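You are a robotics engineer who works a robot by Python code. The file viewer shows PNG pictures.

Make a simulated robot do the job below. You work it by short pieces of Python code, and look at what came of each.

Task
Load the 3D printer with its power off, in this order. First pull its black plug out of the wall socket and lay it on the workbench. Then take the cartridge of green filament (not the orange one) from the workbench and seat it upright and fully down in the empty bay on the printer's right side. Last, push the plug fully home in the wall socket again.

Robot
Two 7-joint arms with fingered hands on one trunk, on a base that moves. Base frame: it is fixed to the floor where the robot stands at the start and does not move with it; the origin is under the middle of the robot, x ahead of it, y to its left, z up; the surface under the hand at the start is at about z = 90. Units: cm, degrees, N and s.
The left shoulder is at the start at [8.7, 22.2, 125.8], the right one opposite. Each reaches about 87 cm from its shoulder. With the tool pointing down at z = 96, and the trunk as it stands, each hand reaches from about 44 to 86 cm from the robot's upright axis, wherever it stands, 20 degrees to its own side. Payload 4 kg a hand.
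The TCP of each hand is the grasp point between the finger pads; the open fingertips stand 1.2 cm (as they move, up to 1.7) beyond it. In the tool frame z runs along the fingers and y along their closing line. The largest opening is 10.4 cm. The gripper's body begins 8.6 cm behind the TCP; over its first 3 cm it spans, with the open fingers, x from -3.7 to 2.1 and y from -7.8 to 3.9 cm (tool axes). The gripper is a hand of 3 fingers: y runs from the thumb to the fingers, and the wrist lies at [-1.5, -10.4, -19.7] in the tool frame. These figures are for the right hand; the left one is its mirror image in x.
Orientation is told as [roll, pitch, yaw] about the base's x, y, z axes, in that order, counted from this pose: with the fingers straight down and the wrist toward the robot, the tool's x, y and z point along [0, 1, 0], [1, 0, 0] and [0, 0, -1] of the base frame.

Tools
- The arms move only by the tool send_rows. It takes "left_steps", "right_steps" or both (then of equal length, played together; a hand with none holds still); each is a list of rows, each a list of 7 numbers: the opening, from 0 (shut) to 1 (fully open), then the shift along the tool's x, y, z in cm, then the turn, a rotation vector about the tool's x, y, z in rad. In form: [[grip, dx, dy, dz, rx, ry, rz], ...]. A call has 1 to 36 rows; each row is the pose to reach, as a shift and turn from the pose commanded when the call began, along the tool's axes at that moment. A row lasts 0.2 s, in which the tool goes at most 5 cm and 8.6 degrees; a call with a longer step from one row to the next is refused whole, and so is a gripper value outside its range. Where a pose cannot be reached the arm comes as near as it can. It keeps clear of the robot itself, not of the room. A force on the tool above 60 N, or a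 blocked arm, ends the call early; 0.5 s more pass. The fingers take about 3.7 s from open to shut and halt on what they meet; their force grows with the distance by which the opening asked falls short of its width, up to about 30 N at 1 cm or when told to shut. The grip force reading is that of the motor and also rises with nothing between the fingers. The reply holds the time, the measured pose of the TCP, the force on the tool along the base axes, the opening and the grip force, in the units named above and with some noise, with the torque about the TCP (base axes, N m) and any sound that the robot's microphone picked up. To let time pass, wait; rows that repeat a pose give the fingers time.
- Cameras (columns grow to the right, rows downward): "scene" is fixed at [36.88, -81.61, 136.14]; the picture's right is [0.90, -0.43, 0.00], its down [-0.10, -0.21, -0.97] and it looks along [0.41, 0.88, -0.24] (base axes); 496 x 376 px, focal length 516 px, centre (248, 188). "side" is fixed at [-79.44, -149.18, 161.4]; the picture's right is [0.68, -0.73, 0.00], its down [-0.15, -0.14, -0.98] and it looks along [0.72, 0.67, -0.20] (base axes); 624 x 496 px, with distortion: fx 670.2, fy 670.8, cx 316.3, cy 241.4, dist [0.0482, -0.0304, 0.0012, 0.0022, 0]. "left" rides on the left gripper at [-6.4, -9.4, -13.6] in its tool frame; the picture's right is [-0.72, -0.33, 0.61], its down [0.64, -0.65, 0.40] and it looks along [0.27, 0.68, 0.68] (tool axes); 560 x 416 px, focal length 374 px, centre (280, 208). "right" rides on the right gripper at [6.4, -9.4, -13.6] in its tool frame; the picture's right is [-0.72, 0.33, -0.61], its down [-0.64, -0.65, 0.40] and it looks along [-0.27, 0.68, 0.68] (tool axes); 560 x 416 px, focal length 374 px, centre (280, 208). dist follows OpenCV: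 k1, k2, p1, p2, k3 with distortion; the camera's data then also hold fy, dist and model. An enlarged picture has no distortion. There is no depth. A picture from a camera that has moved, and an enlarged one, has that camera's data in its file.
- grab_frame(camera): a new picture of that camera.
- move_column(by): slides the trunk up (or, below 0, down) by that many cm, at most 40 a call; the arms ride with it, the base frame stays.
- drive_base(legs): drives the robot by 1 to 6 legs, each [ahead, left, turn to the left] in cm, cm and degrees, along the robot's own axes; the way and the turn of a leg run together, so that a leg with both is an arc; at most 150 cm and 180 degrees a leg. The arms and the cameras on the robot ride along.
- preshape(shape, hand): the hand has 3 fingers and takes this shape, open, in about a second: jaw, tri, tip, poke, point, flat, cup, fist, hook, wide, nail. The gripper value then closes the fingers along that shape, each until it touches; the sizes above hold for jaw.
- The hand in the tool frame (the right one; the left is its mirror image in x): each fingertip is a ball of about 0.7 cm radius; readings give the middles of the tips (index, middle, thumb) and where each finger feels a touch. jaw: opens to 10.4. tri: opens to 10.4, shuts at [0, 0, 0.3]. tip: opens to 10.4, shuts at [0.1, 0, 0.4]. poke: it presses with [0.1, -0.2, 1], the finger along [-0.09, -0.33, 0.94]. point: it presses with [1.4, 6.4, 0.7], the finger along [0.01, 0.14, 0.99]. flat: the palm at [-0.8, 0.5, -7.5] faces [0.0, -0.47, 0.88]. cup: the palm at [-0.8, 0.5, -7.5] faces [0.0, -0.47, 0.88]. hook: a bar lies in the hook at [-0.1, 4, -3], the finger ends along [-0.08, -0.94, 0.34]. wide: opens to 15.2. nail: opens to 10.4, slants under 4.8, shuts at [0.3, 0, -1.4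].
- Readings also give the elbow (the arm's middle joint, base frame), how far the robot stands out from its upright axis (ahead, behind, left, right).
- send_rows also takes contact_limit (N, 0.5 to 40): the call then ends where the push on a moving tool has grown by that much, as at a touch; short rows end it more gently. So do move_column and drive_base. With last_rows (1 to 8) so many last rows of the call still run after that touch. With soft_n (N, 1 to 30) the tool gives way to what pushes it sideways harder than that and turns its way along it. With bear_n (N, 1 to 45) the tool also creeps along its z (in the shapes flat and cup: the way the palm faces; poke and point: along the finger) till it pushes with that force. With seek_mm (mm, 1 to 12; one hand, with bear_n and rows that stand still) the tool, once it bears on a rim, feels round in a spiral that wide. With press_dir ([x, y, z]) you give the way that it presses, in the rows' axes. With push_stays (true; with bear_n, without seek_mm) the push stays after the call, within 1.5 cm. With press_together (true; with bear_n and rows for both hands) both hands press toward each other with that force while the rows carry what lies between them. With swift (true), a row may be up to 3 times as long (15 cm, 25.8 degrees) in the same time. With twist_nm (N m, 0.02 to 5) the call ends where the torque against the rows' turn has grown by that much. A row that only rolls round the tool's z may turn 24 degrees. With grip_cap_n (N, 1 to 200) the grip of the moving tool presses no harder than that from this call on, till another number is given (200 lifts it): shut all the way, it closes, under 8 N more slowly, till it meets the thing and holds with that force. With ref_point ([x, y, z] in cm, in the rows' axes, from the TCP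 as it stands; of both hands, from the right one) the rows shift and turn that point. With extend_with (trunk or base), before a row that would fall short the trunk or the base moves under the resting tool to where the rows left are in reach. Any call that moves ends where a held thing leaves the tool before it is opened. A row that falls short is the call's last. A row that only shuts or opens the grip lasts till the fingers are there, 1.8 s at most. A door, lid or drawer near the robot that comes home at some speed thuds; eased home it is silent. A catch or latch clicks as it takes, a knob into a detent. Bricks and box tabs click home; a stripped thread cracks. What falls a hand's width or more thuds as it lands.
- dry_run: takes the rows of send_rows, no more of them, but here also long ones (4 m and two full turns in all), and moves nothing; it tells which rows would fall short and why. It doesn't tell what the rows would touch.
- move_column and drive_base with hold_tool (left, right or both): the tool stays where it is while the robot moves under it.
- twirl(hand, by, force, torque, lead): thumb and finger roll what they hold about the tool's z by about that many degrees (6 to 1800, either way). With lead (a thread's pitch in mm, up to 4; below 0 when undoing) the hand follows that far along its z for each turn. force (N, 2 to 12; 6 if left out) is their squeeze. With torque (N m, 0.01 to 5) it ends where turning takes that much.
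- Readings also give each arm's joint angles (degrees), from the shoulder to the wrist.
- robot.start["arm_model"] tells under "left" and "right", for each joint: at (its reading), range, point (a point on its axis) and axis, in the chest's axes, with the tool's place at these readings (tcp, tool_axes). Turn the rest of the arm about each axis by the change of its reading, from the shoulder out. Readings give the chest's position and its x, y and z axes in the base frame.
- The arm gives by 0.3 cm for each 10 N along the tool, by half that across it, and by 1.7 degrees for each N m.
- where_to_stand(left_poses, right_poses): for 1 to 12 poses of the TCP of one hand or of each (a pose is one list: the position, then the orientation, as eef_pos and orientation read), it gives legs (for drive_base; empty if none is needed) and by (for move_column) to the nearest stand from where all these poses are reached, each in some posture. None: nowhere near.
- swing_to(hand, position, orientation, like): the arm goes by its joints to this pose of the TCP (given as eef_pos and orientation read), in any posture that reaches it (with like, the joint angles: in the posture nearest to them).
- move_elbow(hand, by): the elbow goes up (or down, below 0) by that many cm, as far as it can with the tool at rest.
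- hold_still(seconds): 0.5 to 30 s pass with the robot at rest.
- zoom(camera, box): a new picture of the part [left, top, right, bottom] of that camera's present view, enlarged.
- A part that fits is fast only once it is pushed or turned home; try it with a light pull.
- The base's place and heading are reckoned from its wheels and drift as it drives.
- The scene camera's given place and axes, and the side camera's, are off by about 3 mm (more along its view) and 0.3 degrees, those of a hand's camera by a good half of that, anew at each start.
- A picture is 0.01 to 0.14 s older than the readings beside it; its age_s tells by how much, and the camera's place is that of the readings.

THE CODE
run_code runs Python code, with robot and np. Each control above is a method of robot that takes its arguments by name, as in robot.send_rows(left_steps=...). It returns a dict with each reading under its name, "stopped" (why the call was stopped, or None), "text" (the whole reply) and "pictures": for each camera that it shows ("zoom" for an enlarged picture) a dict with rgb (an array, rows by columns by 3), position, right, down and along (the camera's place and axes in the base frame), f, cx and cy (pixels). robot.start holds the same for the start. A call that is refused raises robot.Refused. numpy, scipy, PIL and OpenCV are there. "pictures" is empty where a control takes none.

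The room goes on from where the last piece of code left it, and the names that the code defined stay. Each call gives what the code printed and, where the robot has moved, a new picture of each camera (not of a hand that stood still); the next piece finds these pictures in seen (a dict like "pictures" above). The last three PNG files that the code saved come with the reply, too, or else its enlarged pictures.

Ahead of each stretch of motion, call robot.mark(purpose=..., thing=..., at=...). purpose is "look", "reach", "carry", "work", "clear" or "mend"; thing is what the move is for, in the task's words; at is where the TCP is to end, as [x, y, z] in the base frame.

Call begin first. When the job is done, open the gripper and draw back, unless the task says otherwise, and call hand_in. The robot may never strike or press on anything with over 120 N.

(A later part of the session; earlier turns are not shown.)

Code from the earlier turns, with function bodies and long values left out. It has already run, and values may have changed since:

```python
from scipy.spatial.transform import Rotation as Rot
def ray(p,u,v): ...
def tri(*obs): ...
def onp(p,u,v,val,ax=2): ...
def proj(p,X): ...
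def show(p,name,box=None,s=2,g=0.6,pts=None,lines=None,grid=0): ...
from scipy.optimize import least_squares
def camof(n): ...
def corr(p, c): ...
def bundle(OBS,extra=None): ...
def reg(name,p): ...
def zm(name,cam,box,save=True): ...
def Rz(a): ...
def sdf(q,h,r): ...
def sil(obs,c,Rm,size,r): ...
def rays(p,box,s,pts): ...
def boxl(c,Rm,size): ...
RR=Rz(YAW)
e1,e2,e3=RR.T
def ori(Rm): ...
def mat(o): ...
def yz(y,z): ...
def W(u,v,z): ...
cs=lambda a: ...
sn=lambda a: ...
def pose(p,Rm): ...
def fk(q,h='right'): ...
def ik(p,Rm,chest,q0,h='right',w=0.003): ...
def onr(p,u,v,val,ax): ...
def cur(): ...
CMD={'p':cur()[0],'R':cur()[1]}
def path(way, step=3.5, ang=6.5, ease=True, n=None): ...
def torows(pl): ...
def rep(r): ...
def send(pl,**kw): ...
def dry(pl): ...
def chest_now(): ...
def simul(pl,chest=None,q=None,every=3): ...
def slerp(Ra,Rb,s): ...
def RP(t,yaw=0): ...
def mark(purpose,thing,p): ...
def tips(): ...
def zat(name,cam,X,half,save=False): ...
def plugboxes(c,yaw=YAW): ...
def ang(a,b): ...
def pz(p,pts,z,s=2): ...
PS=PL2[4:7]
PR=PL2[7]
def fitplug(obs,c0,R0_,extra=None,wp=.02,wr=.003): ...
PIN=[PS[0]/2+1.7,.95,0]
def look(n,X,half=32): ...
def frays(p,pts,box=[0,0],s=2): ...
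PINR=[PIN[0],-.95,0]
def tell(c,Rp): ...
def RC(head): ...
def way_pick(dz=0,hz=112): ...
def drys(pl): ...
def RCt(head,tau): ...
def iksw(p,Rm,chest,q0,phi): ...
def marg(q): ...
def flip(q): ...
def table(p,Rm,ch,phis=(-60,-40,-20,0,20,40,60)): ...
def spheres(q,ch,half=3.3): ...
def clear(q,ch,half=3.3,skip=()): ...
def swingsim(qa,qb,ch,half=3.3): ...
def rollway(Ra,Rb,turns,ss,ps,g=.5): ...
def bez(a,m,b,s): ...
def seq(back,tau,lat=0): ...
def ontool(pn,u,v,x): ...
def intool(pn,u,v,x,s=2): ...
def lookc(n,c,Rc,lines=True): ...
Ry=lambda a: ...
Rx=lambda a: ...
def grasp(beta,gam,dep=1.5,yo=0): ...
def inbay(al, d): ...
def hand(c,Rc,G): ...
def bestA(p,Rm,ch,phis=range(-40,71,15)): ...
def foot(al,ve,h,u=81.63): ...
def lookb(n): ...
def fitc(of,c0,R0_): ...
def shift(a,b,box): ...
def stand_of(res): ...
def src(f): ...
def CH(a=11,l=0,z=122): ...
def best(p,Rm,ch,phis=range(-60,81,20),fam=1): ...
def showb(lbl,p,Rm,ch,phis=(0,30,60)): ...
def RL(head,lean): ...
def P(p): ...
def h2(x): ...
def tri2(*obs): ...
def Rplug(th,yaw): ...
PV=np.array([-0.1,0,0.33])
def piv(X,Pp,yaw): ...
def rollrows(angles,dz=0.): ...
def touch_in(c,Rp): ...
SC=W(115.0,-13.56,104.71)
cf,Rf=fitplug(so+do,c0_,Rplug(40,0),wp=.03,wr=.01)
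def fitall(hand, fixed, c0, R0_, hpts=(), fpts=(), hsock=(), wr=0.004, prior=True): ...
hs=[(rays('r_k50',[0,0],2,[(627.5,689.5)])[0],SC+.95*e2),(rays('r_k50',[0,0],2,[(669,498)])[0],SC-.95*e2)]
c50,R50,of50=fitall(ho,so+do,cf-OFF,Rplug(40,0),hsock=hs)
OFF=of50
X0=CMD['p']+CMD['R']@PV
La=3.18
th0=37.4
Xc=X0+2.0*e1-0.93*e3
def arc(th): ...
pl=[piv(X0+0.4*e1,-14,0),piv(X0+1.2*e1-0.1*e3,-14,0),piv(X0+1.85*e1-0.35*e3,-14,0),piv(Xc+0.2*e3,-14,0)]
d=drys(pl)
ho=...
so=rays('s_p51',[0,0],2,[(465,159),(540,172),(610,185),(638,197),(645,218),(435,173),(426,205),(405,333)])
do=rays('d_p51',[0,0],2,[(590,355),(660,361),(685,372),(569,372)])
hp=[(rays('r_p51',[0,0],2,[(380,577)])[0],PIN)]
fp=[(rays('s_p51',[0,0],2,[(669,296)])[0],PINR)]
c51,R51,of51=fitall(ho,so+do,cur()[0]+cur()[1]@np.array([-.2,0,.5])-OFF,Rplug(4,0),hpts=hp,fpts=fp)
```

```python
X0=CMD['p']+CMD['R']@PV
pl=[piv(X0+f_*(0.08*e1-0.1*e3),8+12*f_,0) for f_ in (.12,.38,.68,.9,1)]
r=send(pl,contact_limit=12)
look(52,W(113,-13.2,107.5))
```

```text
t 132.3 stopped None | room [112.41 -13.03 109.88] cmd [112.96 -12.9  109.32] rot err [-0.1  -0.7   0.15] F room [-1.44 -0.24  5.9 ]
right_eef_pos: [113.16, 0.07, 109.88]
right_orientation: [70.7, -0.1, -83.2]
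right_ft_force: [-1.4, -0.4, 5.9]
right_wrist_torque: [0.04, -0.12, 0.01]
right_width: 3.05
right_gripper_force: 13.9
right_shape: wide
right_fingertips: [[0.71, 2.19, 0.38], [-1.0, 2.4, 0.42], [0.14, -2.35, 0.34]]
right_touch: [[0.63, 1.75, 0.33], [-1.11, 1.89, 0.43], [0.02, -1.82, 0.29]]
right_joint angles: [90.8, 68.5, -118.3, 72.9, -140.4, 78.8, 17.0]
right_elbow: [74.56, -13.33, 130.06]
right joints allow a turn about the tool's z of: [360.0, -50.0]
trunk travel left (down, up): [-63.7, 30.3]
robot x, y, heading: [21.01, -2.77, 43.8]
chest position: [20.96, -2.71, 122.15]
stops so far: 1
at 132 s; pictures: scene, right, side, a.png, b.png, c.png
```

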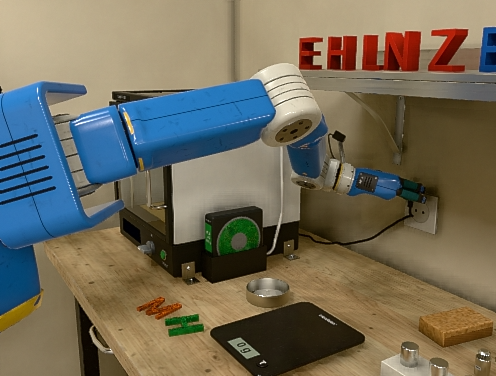

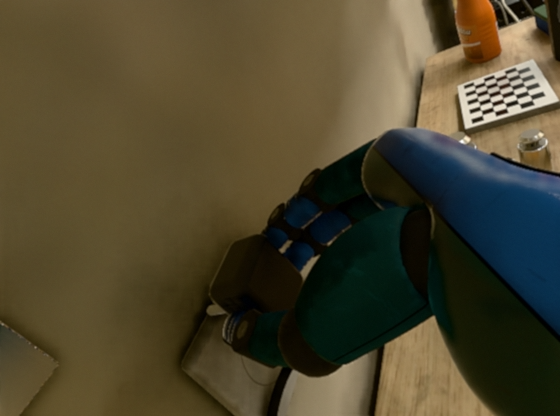

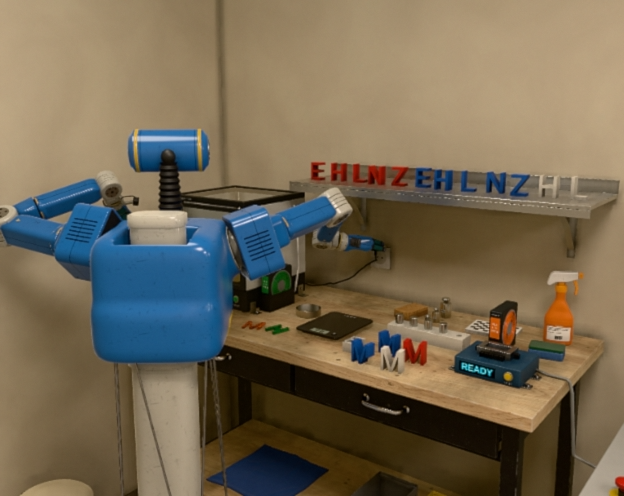

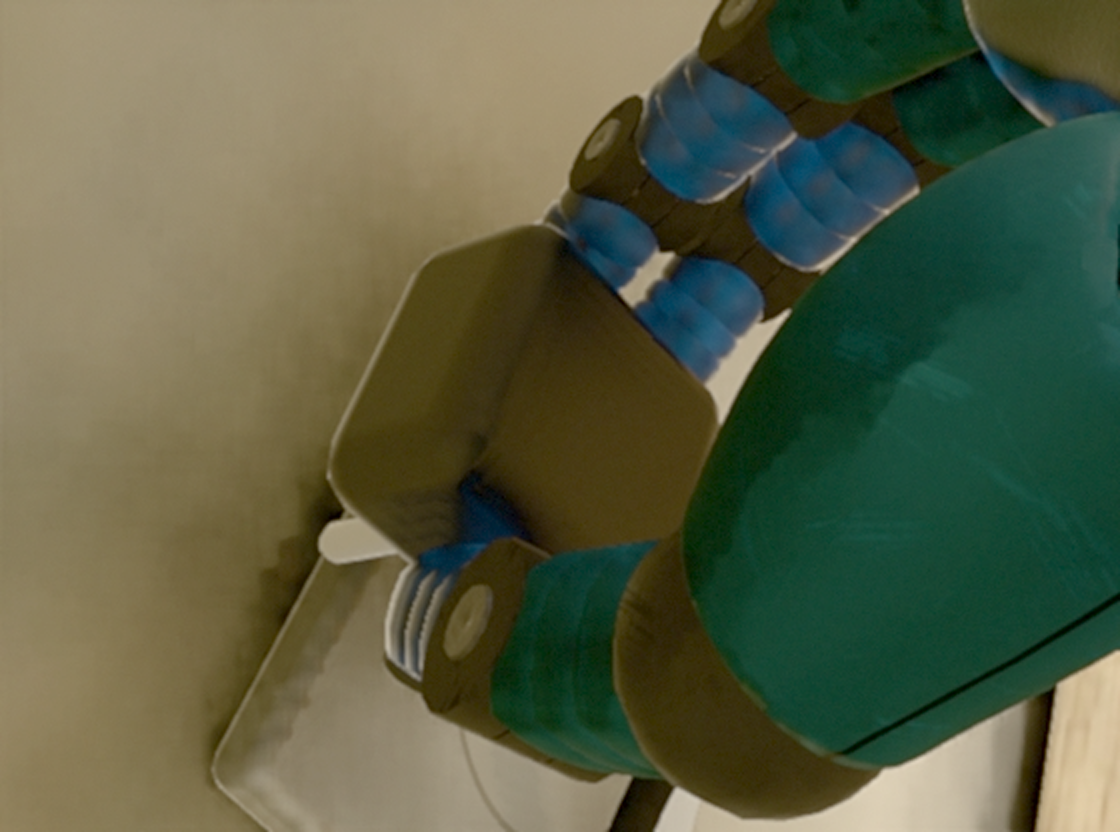

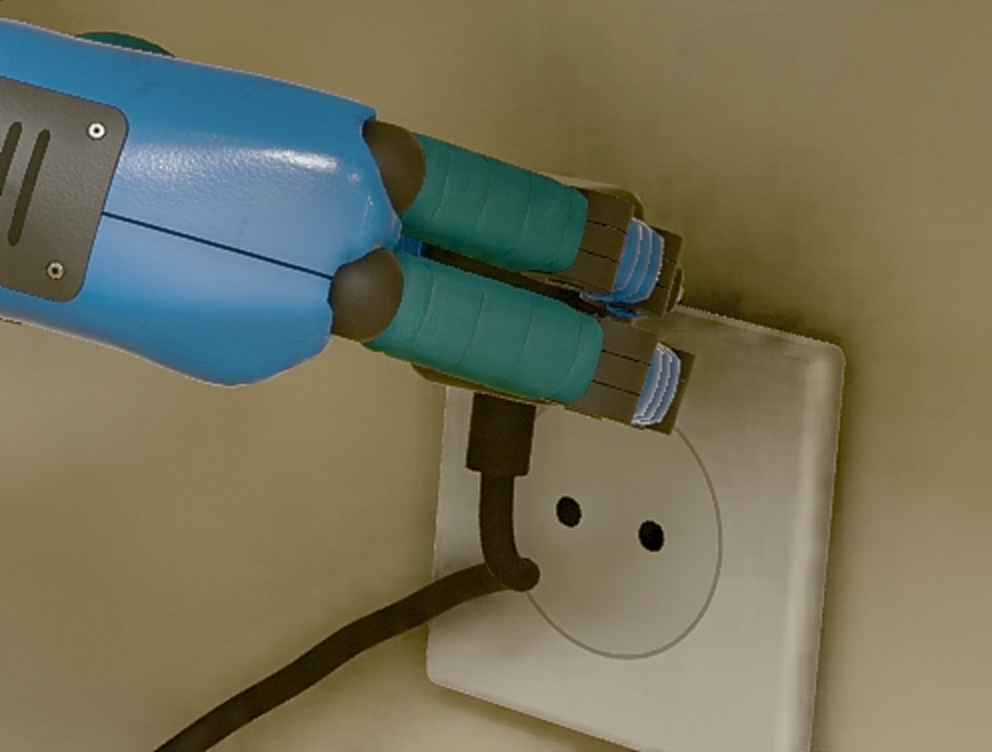

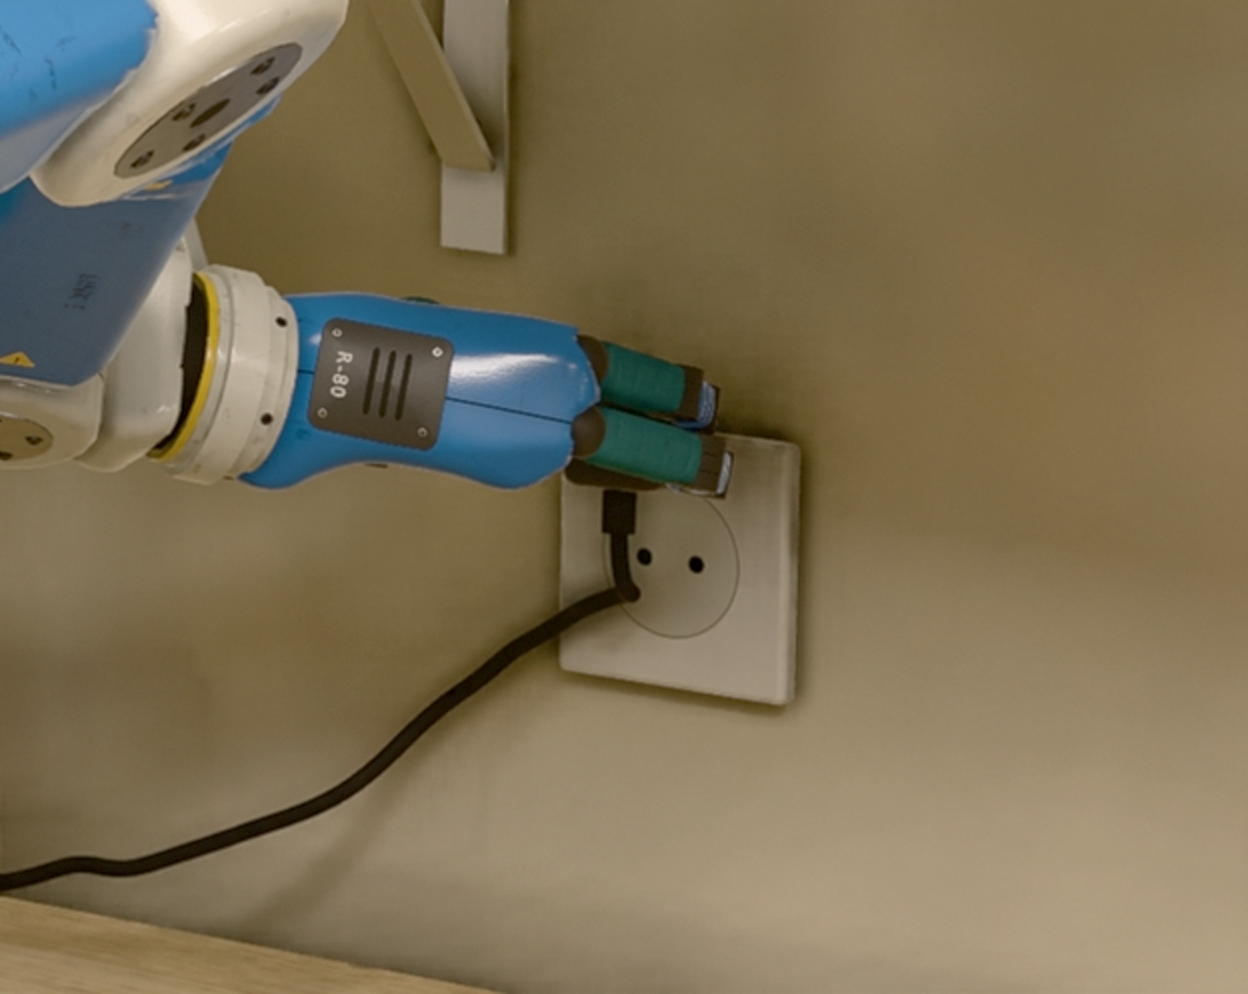

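```python
OFF=W(0.55,0.3,0.15)
p0=CMD['p']
pl=path([(p0+0.7*e3-0.3*e1,RP(18),0),(p0+0.3*e3-1.6*e1,RP(15),0),(W(111.1,-13.0,107.2),RP(12),0),(W(111.4,-13.05,104.9),RP(10),0)],step=1.1)
d=drys(pl);print(len(pl),d)
if 'every row' in d:
    mark('carry','black plug',pl[-1][0]);r=send(pl,grip_cap_n=200)
    look(53,W(113,-13.2,104))
```

```text
9 every row is in reach
t 134.7 stopped None | room [111.17 -13.23 104.78] cmd [111.4  -13.05 104.9 ] rot err [-0.   -0.2  -0.15] F room [-0.33 -0.26 -0.8 ]
right_eef_pos: [111.95, -0.27, 104.78]
right_orientation: [80.2, 0.0, -83.5]
right_ft_force: [-0.3, -0.3, -0.8]
right_wrist_torque: [-0.03, -0.01, 0.01]
right_width: 2.56
right_gripper_force: 29.8
right_shape: wide
right_fingertips: [[0.65, 2.05, 0.42], [-1.13, 2.29, 0.47], [-0.08, -2.36, 0.27]]
right_touch: [[0.62, 1.7, 0.45], [-1.08, 1.9, 0.42], [0.07, -1.79, 0.34]]
right_joint angles: [83.6, 64.6, -119.6, 73.5, -148.9, 83.3, 33.6]
right_elbow: [74.69, -12.53, 126.54]
right joints allow a turn about the tool's z of: [150.0, -50.0]
trunk travel left (down, up): [-63.7, 30.3]
robot x, y, heading: [21.01, -2.77, 43.8]
chest position: [21.3, -2.72, 122.21]
stops so far: 1
at 135 s; pictures: scene, right, side, a.png, b.png, c.png
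```

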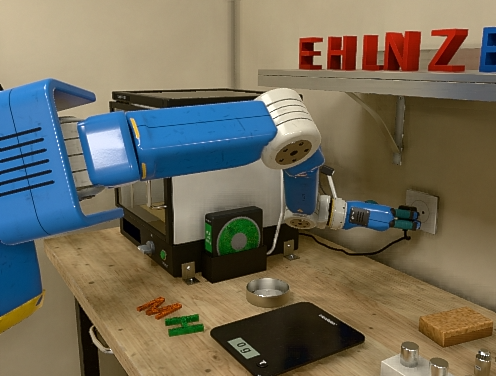

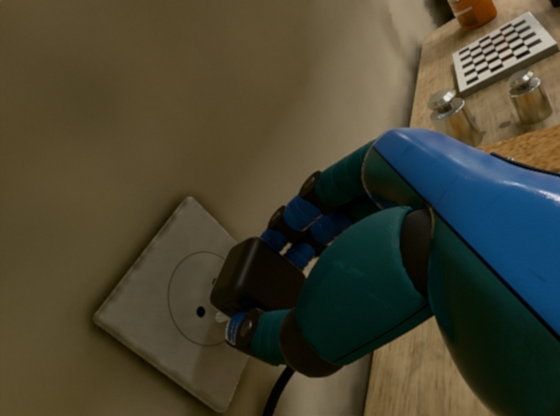

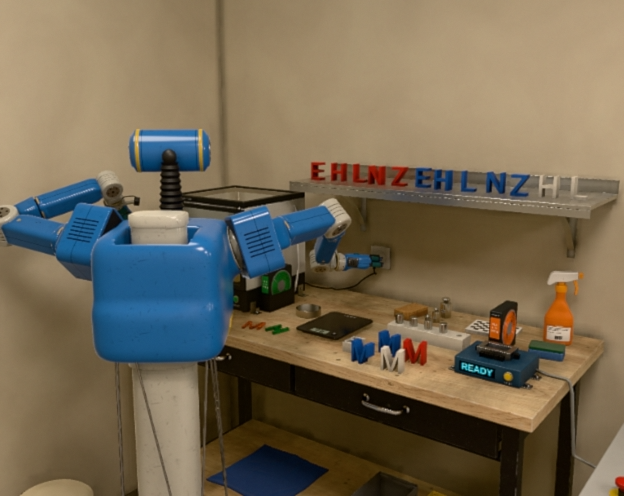

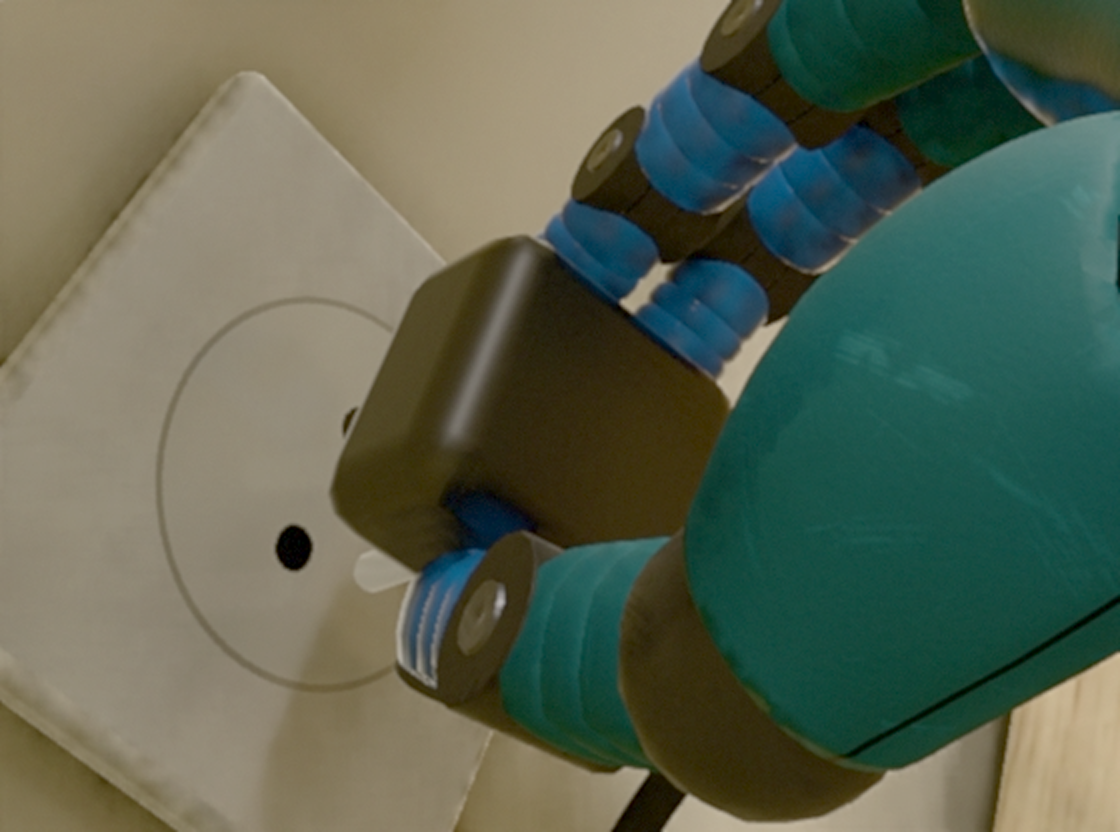

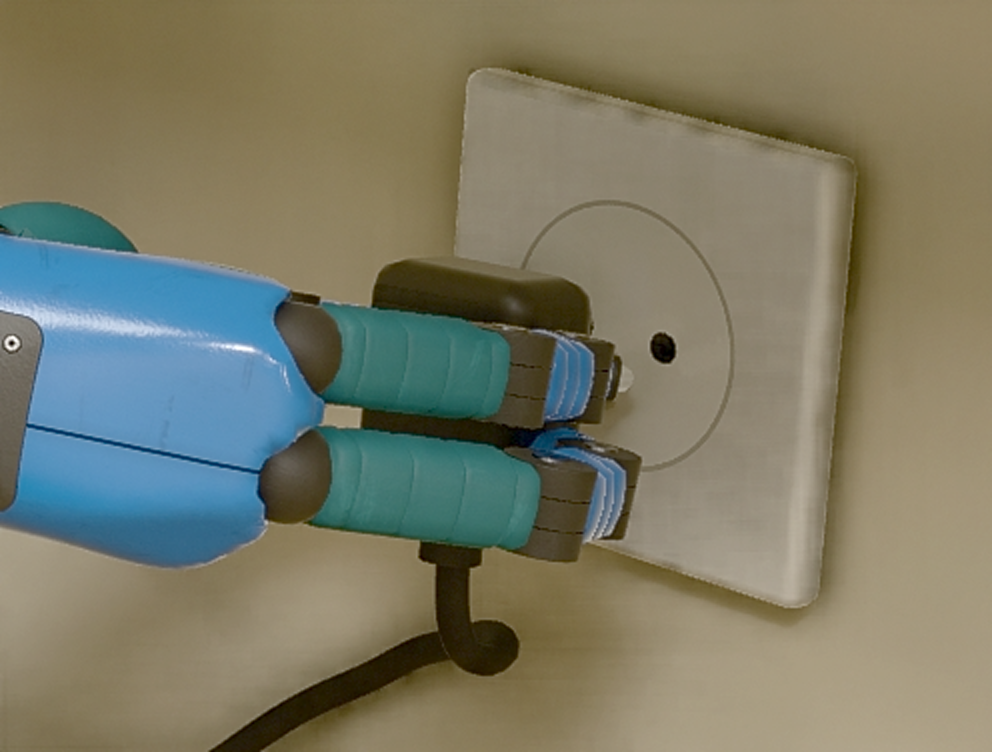

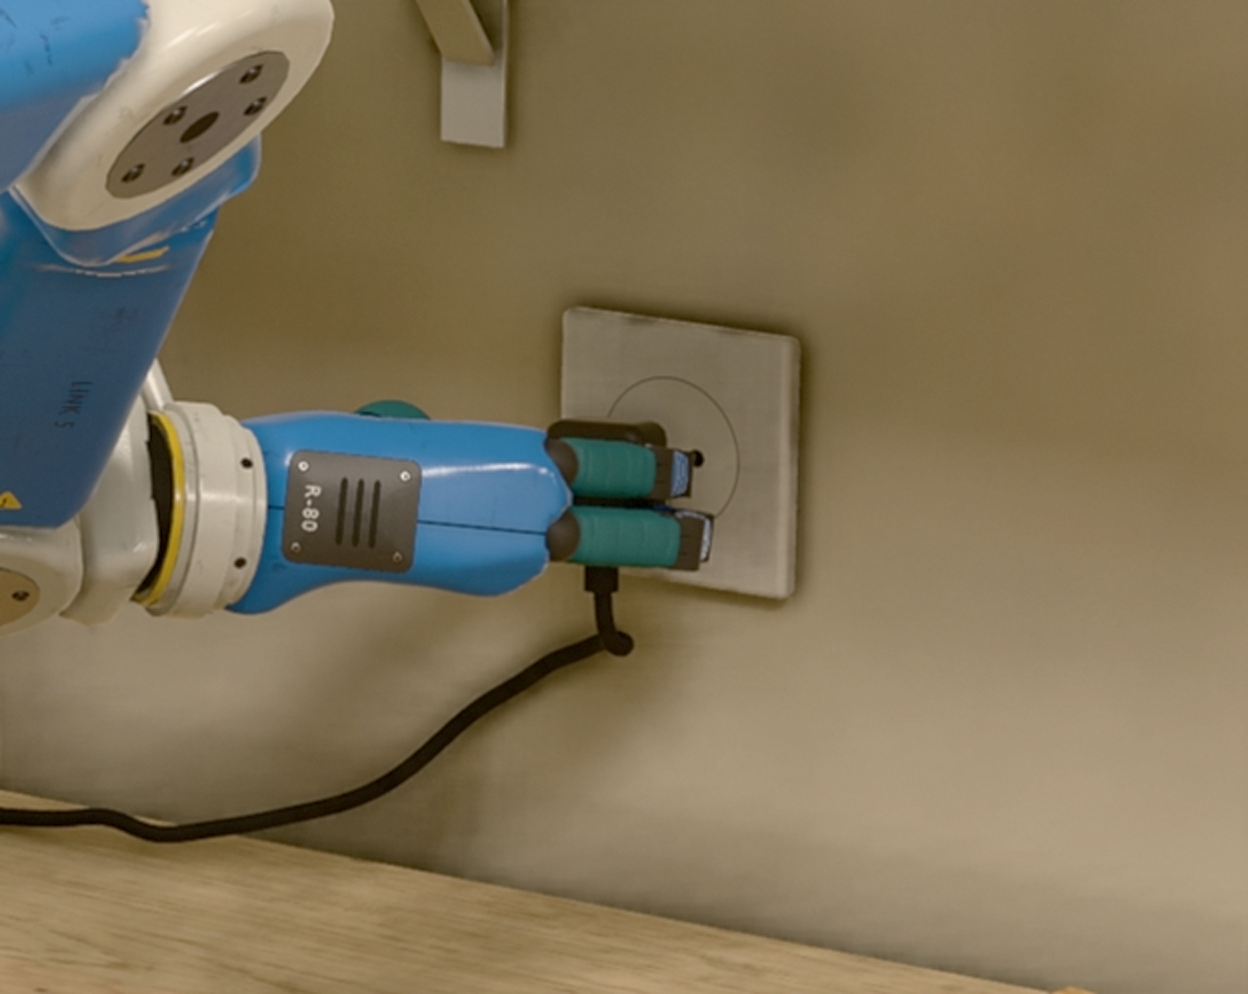

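```python
R2=lambda n,pts:rays(n,[0,0],2,pts)
ho=R2('r_p53',[(515,236),(543,242),(585,279),(650,328),(715,381),(470,255),(420,288),(385,355),(350,430),(332,490),(342,522),(390,557),(412,571)])
so=R2('s_p53',[(420,257),(455,258),(520,269),(560,277),(583,290),(590,312),(383,268),(373,295),(362,418)])
do=R2('d_p53',[(570,419),(640,422),(664,434),(549,430)])
hp=[(R2('r_p53',[(374,572)])[0],PIN)]
fp=[(R2('s_p53',[(622,380)])[0],PINR)]
hs=[(R2('r_p53',[(294,548)])[0],SC+.95*e2),(R2('r_p53',[(360,427)])[0],SC-.95*e2)]
c53,R53,of53=fitall(ho,so+do,cur()[0]+cur()[1]@np.array([-.1,0,.5])-OFF,Rplug(2,0),hpts=hp,fpts=fp,hsock=hs);touch_in(c53+of53,R53)
Xs=tri2(('s_p53',450,558),('d_p53',601,587))[0];print('stub end in plug',(Xs-c53)@R53,'cord loop',(tri2(('s_p53',505,638),('d_p53',625,641))[0]-SC)@RR)
STUB=[0,0,-3.38]
c53,R53,of53=fitall(ho,so+do,c53,R53,hpts=hp,fpts=fp+[(R2('s_p53',[(450,558)])[0],STUB),(R2('d_p53',[(601,587)])[0],STUB)],hsock=hs,prior=False)
S_=SC+of53
show('r_p53','a',lines=boxl(c53+of53,R53,PS)+boxl(S_+0.42*e1,RR,(0.85,8.4,8.4))+[(S_+.95*e2,S_+.95*e2-3*e1)],pts=[c53+of53+R53@np.array(PIN),S_+.95*e2,S_-.95*e2])
show('s_p53','b',lines=boxl(c53,R53,PS)+[(SC-.95*e2,SC-.95*e2-3*e1)],pts=[c53+R53@np.array(PINR),c53+R53@np.array(STUB)])
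```

```text
rms 0.023 max 0.06 off [0.53 0.19 0.19]
centre-socket [-3.87  0.05 -0.19] pins-socket [array([-1.  ,  1.03, -0.6 ]), array([-0.97, -0.87, -0.48])] yaw,roll,pitch [ 0.94 -3.55  6.98] in tool [0.02 0.08 0.5 ]
touch in plug [[-0.04 -1.66  0.49]
 [-0.16 -1.75 -1.21]
 [-0.14  1.86  0.17]]
stub end in plug [-0.18 -0.07 -3.32] cord loop [-2.04  0.36 -5.69]
rms 0.024 max 0.07 off [0.57 0.17 0.17]
centre-socket [-3.88  0.06 -0.17] pins-socket [array([-1.01,  1.03, -0.59]), array([-0.98, -0.87, -0.49])] yaw,roll,pitch [ 0.87 -3.27  7.35] in tool [0.02 0.1  0.53]
at 135 s; pictures: a.png, b.png
```

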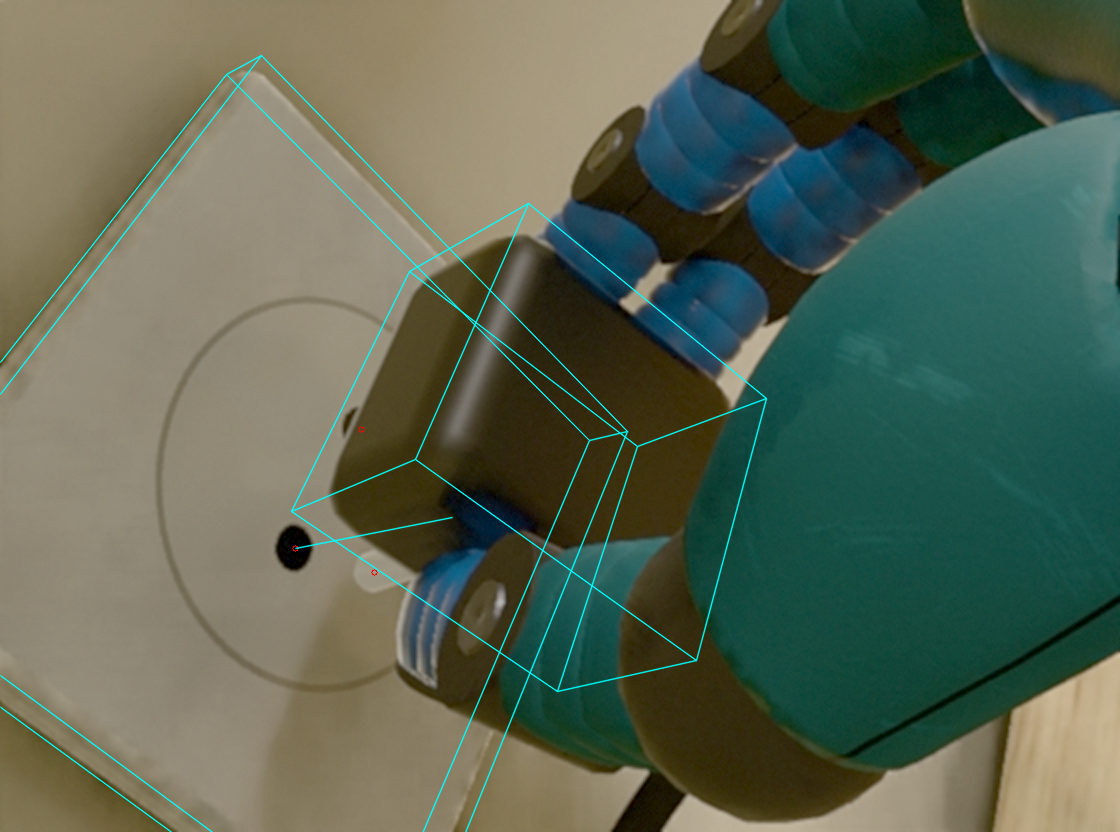

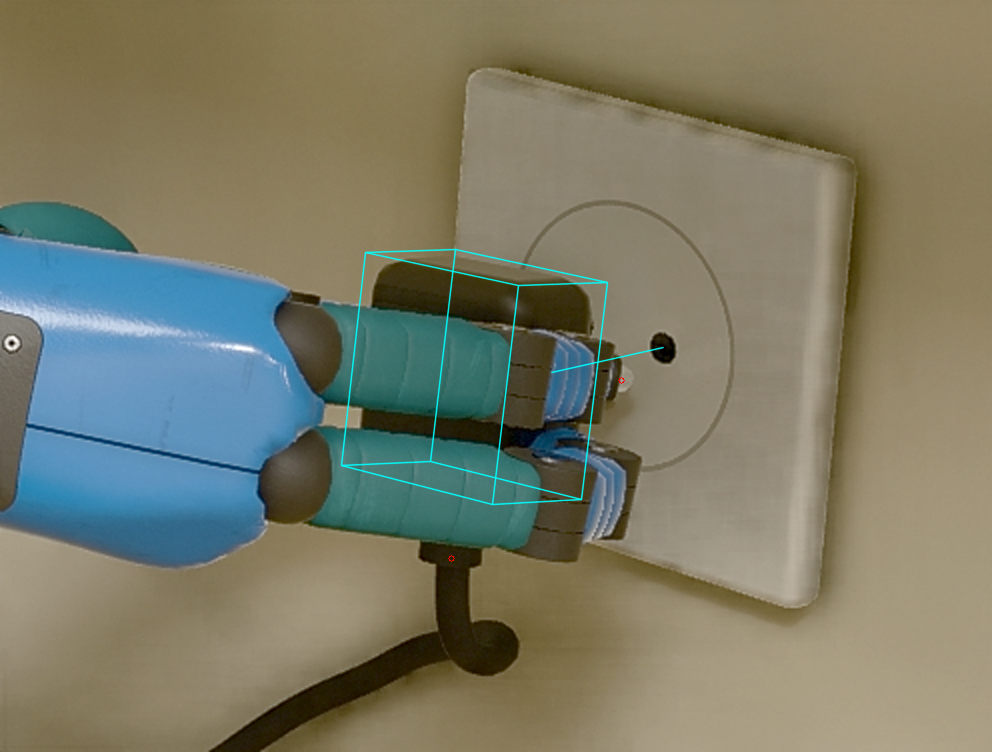

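```python
def goal(c,Rp,of,du,dv=0,dz=0,gain=1.):
    pc,Rc=cur();cin=(c+of-pc)@Rc
    dR=Rot.from_rotvec(gain*Rot.from_matrix(RR@Rp.T).as_rotvec()).as_matrix()
    Rn=dR@CMD['R'];cc=CMD['p']+CMD['R']@cin+(SC+W(du,dv,dz)-c)
    return cc-Rn@cin,Rn,0.
g_=goal(c53,R53,of53,-3.35)
pl=path([g_],n=4);d=drys(pl+[(g_[0]+3*e1,g_[1],0)]);print(d)
if 'every row' in d:
    mark('carry','black plug',g_[0]+2.1*e1);r=send(pl)
    look(54,W(113,-13.2,104))
```

```text
every row is in reach
t 136.0 stopped None | room [111.67 -13.18 104.97] cmd [111.92 -13.1  105.01] rot err [-0.06 -0.09 -0.01] F room [-1.98 -0.57 -0.4 ]
right_eef_pos: [112.45, -0.16, 104.97]
right_orientation: [87.4, 3.3, -83.8]
right_ft_force: [-1.9, -0.8, -0.4]
right_wrist_torque: [-0.01, 0.03, 0.0]
right_width: 2.56
right_gripper_force: 30.1
right_shape: wide
right_fingertips: [[0.65, 2.05, 0.42], [-1.13, 2.29, 0.47], [-0.08, -2.36, 0.27]]
right_touch: [[0.58, 1.58, 0.47], [-1.07, 1.86, 0.44], [0.0, -1.78, 0.28]]
right_joint angles: [81.0, 62.3, -118.9, 69.8, -152.2, 84.3, 41.7]
right_elbow: [74.78, -11.37, 124.9]
right joints allow a turn about the tool's z of: [360.0, -50.0]
trunk travel left (down, up): [-63.7, 30.3]
robot x, y, heading: [21.01, -2.77, 43.8]
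chest position: [21.3, -2.72, 122.21]
stops so far: 1
at 136 s; pictures: scene, right, side, a.png, b.png, c.png
```

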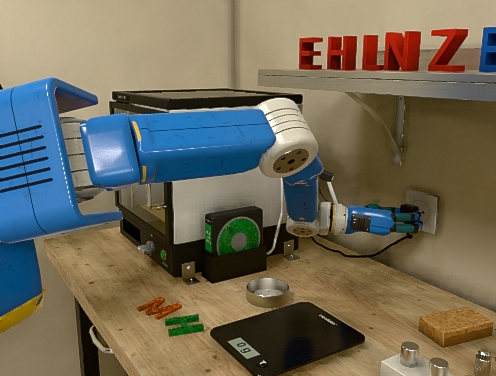

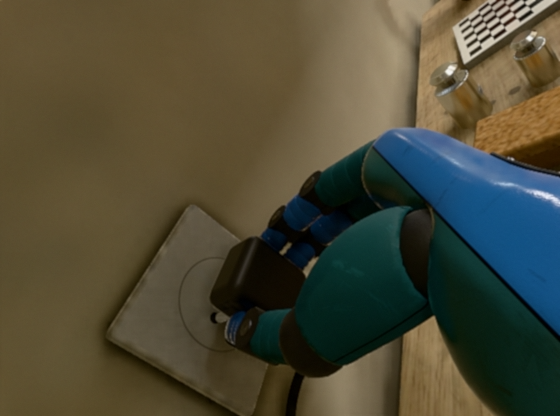

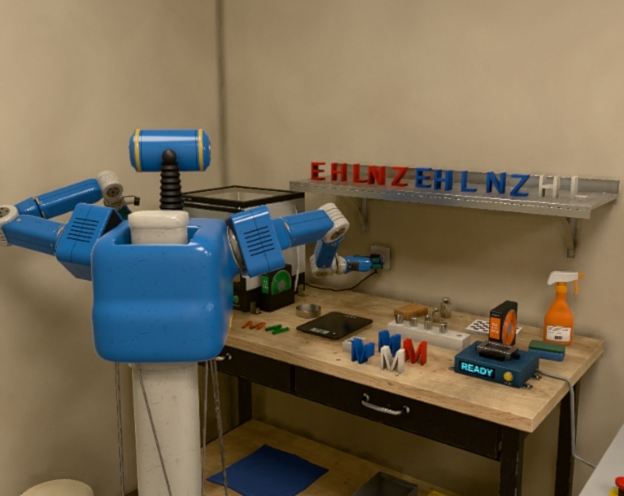

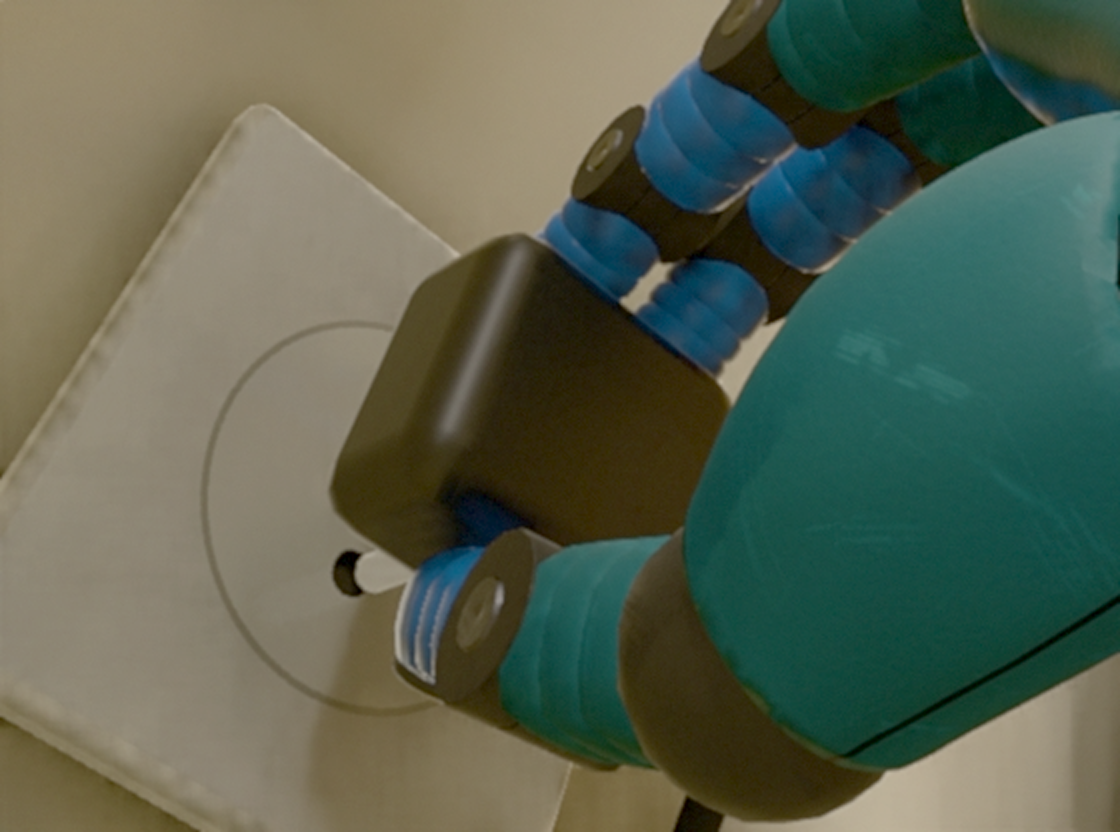

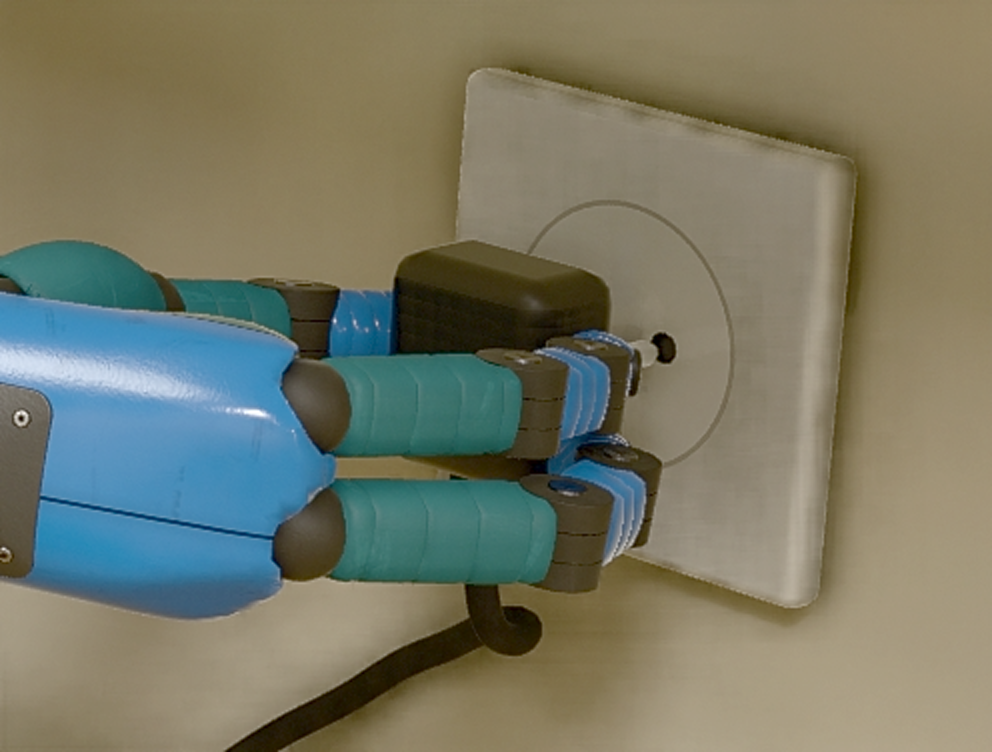

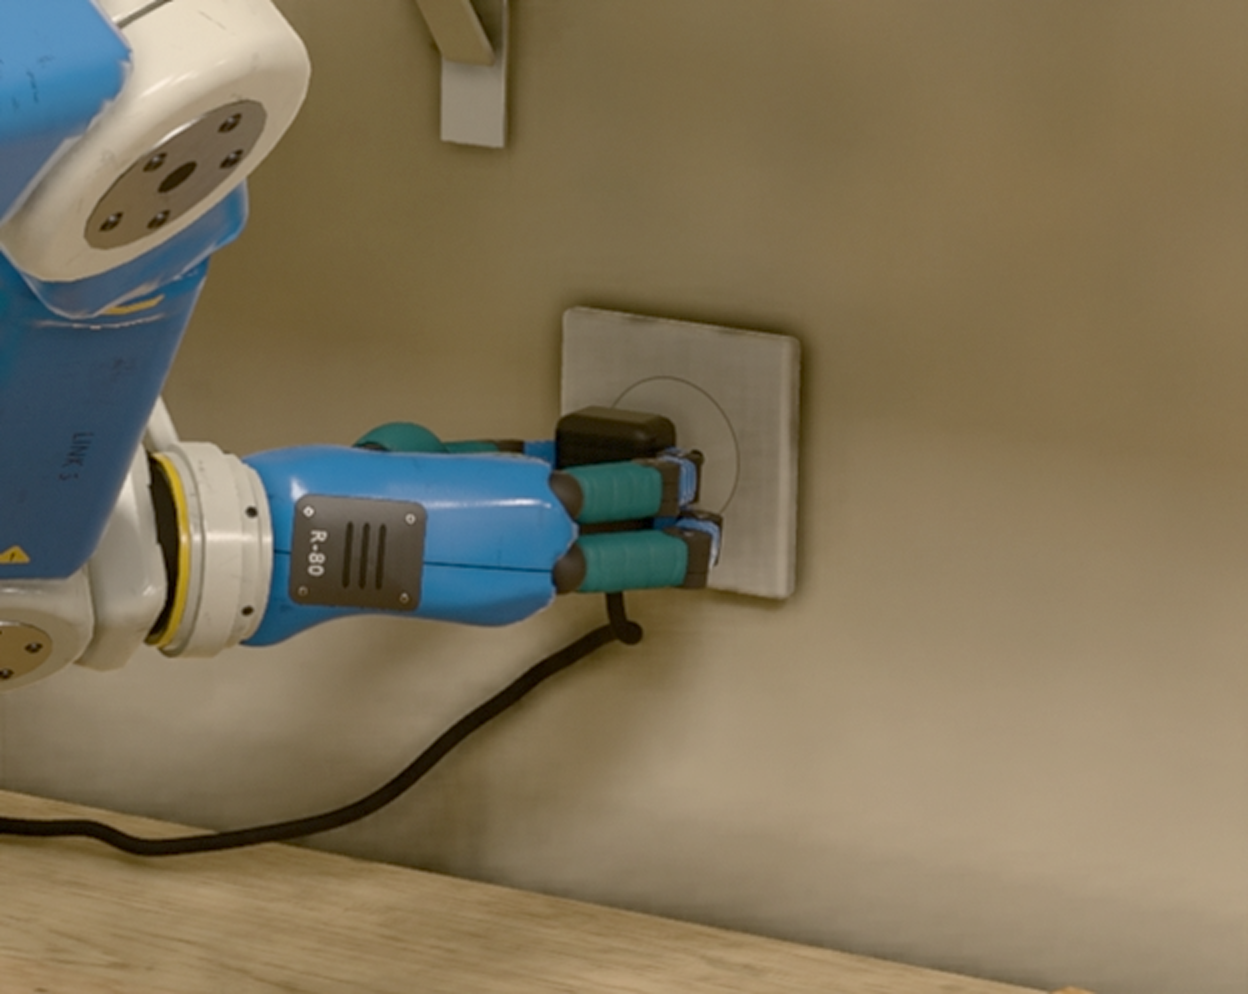

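```python
ho=R2('r_p54',[(515,234),(543,241),(585,278),(650,327),(715,380),(470,253),(419,287),(384,354),(349,429),(331,489),(341,521),(389,556),(412,570)])
so=R2('s_p54',[(470,240),(430,250),(520,253),(575,267),(600,278),(610,305),(402,263),(393,290),(392,340),(440,471)])
do=R2('d_p54',[(590,406),(650,413),(673,427),(557,425),(555,460)])
hp=[(R2('r_p54',[(374,572)])[0],PIN)]
fp=[(R2('s_p54',[(647,351.5)])[0],PINR)]
hs=[(R2('r_p54',[(351,573)])[0],SC+.95*e2)]
OFF=of53
c54,R54,of54=fitall(ho,so+do,SC-3.35*e1,RR,hpts=hp,fpts=fp,hsock=hs,prior=False)
S_=SC+of54
show('r_p54','a',box=[130,230,250,330],s=8,lines=[(S_+.95*e2,S_+.95*e2-3*e1)],pts=[c54+of54+R54@np.array(PIN),S_+.95*e2])
show('s_p54','b',box=[280,140,370,210],s=10,lines=[(SC-.95*e2,SC-.95*e2-3*e1)],pts=[c54+R54@np.array(PINR)])
zm('s_pr54','scene',[100,170,300,310],False);show('s_pr54','c',g=.7)
```

```text
rms 0.018 max 0.06 off [0.72 0.35 0.16]
centre-socket [-3.33  0.01 -0.06] pins-socket [array([-0.43,  0.99, -0.05]), array([-0.42, -0.91, -0.02])] yaw,roll,pitch [ 0.51 -1.08 -0.46] in tool [-0.12  0.02  0.72]
at 136 s; pictures: a.png, b.png, c.png
```

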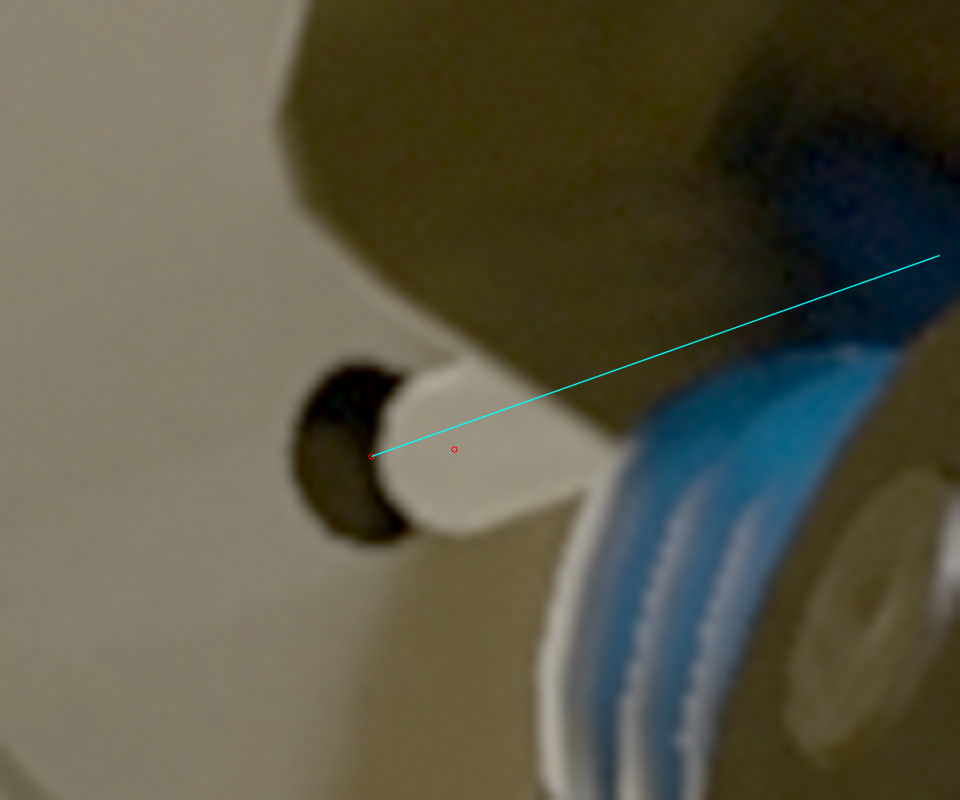

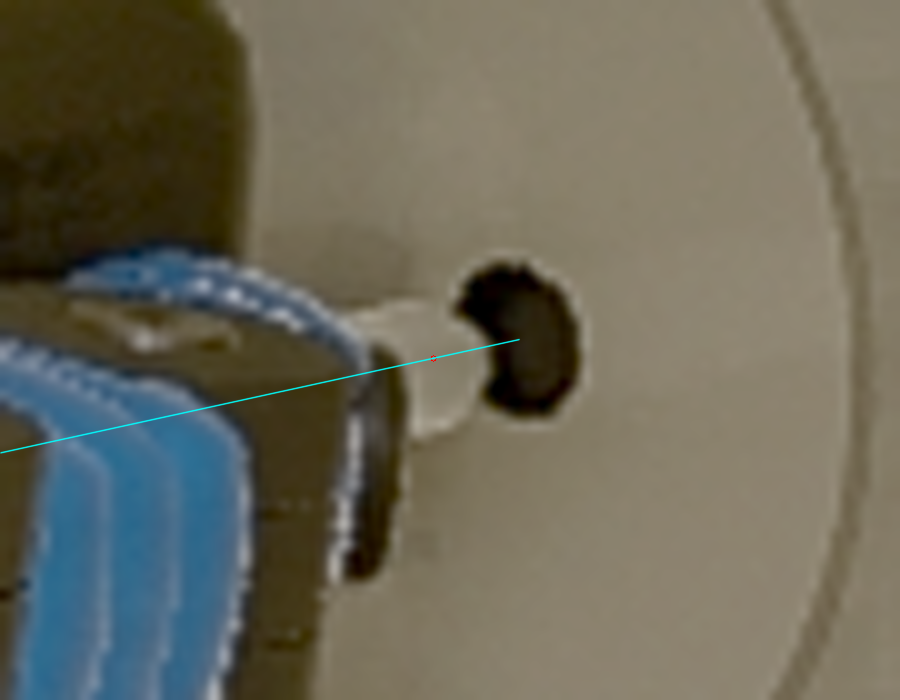

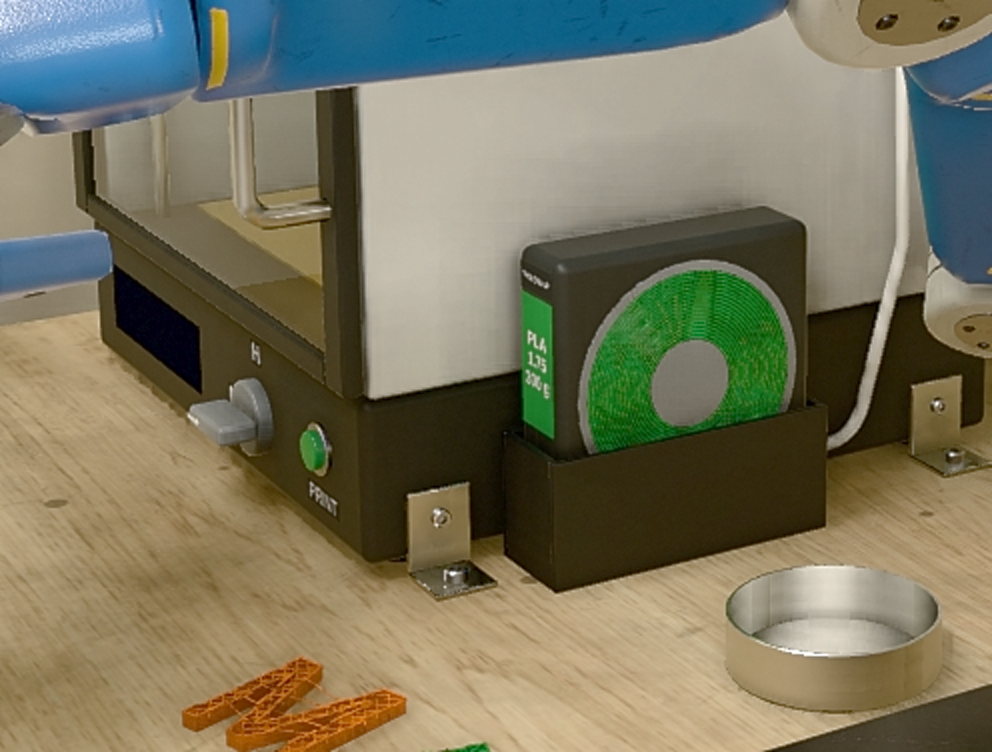

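```python
g0=goal(c54,R54,of54,-3.2,dv=-0.02,dz=0.0,gain=0.7)
pl=[(g0[0]+s_*e1,g0[1],0.) for s_ in (0,.2,.42,.66,.92,1.2,1.48,1.75,2.0,2.2,2.38,2.54,2.68,2.8)]
mark('work','black plug',g0[0]+2.0*e1)
r=send(pl,contact_limit=24)
print([l for l in r['text'].split('\n') if not l.startswith(('left','right','chest','trunk','robot','stands'))])
look(55,W(113,-13.2,104))
```

```text
t 139.2 stopped None | room [113.44 -13.23 105.19] cmd [114.85 -13.13 105.07] rot err [-0.01 -0.02 -0.23] F room [-20.89  -1.29  -4.1 ]
right_eef_pos: [114.21, 0.0, 105.19]
right_orientation: [87.0, 4.1, -84.4]
right_ft_force: [-20.6, -3.7, -4.1]
right_wrist_torque: [0.02, 0.06, -0.02]
right_width: 2.62
right_gripper_force: 29.7
right_shape: wide
right_fingertips: [[0.65, 2.05, 0.42], [-1.21, 2.34, 0.33], [-0.19, -2.29, 0.28]]
right_touch: [[0.59, 1.8, 0.47], [-1.24, 1.96, 0.32], [-0.16, -1.72, 0.37]]
right_joint angles: [79.3, 59.3, -117.6, 61.3, -150.4, 79.6, 39.0]
right_elbow: [74.69, -10.24, 123.6]
right joints allow a turn about the tool's z of: [360.0, -60.0]
trunk travel left (down, up): [-63.7, 30.3]
robot x, y, heading: [21.0, -2.77, 43.8]
chest position: [20.7, -2.68, 122.16]
stops so far: 1
['time_s: 139.2', 'stops so far: 1']
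at 139 s; pictures: scene, right, left, side, a.png, b.png, c.png
```

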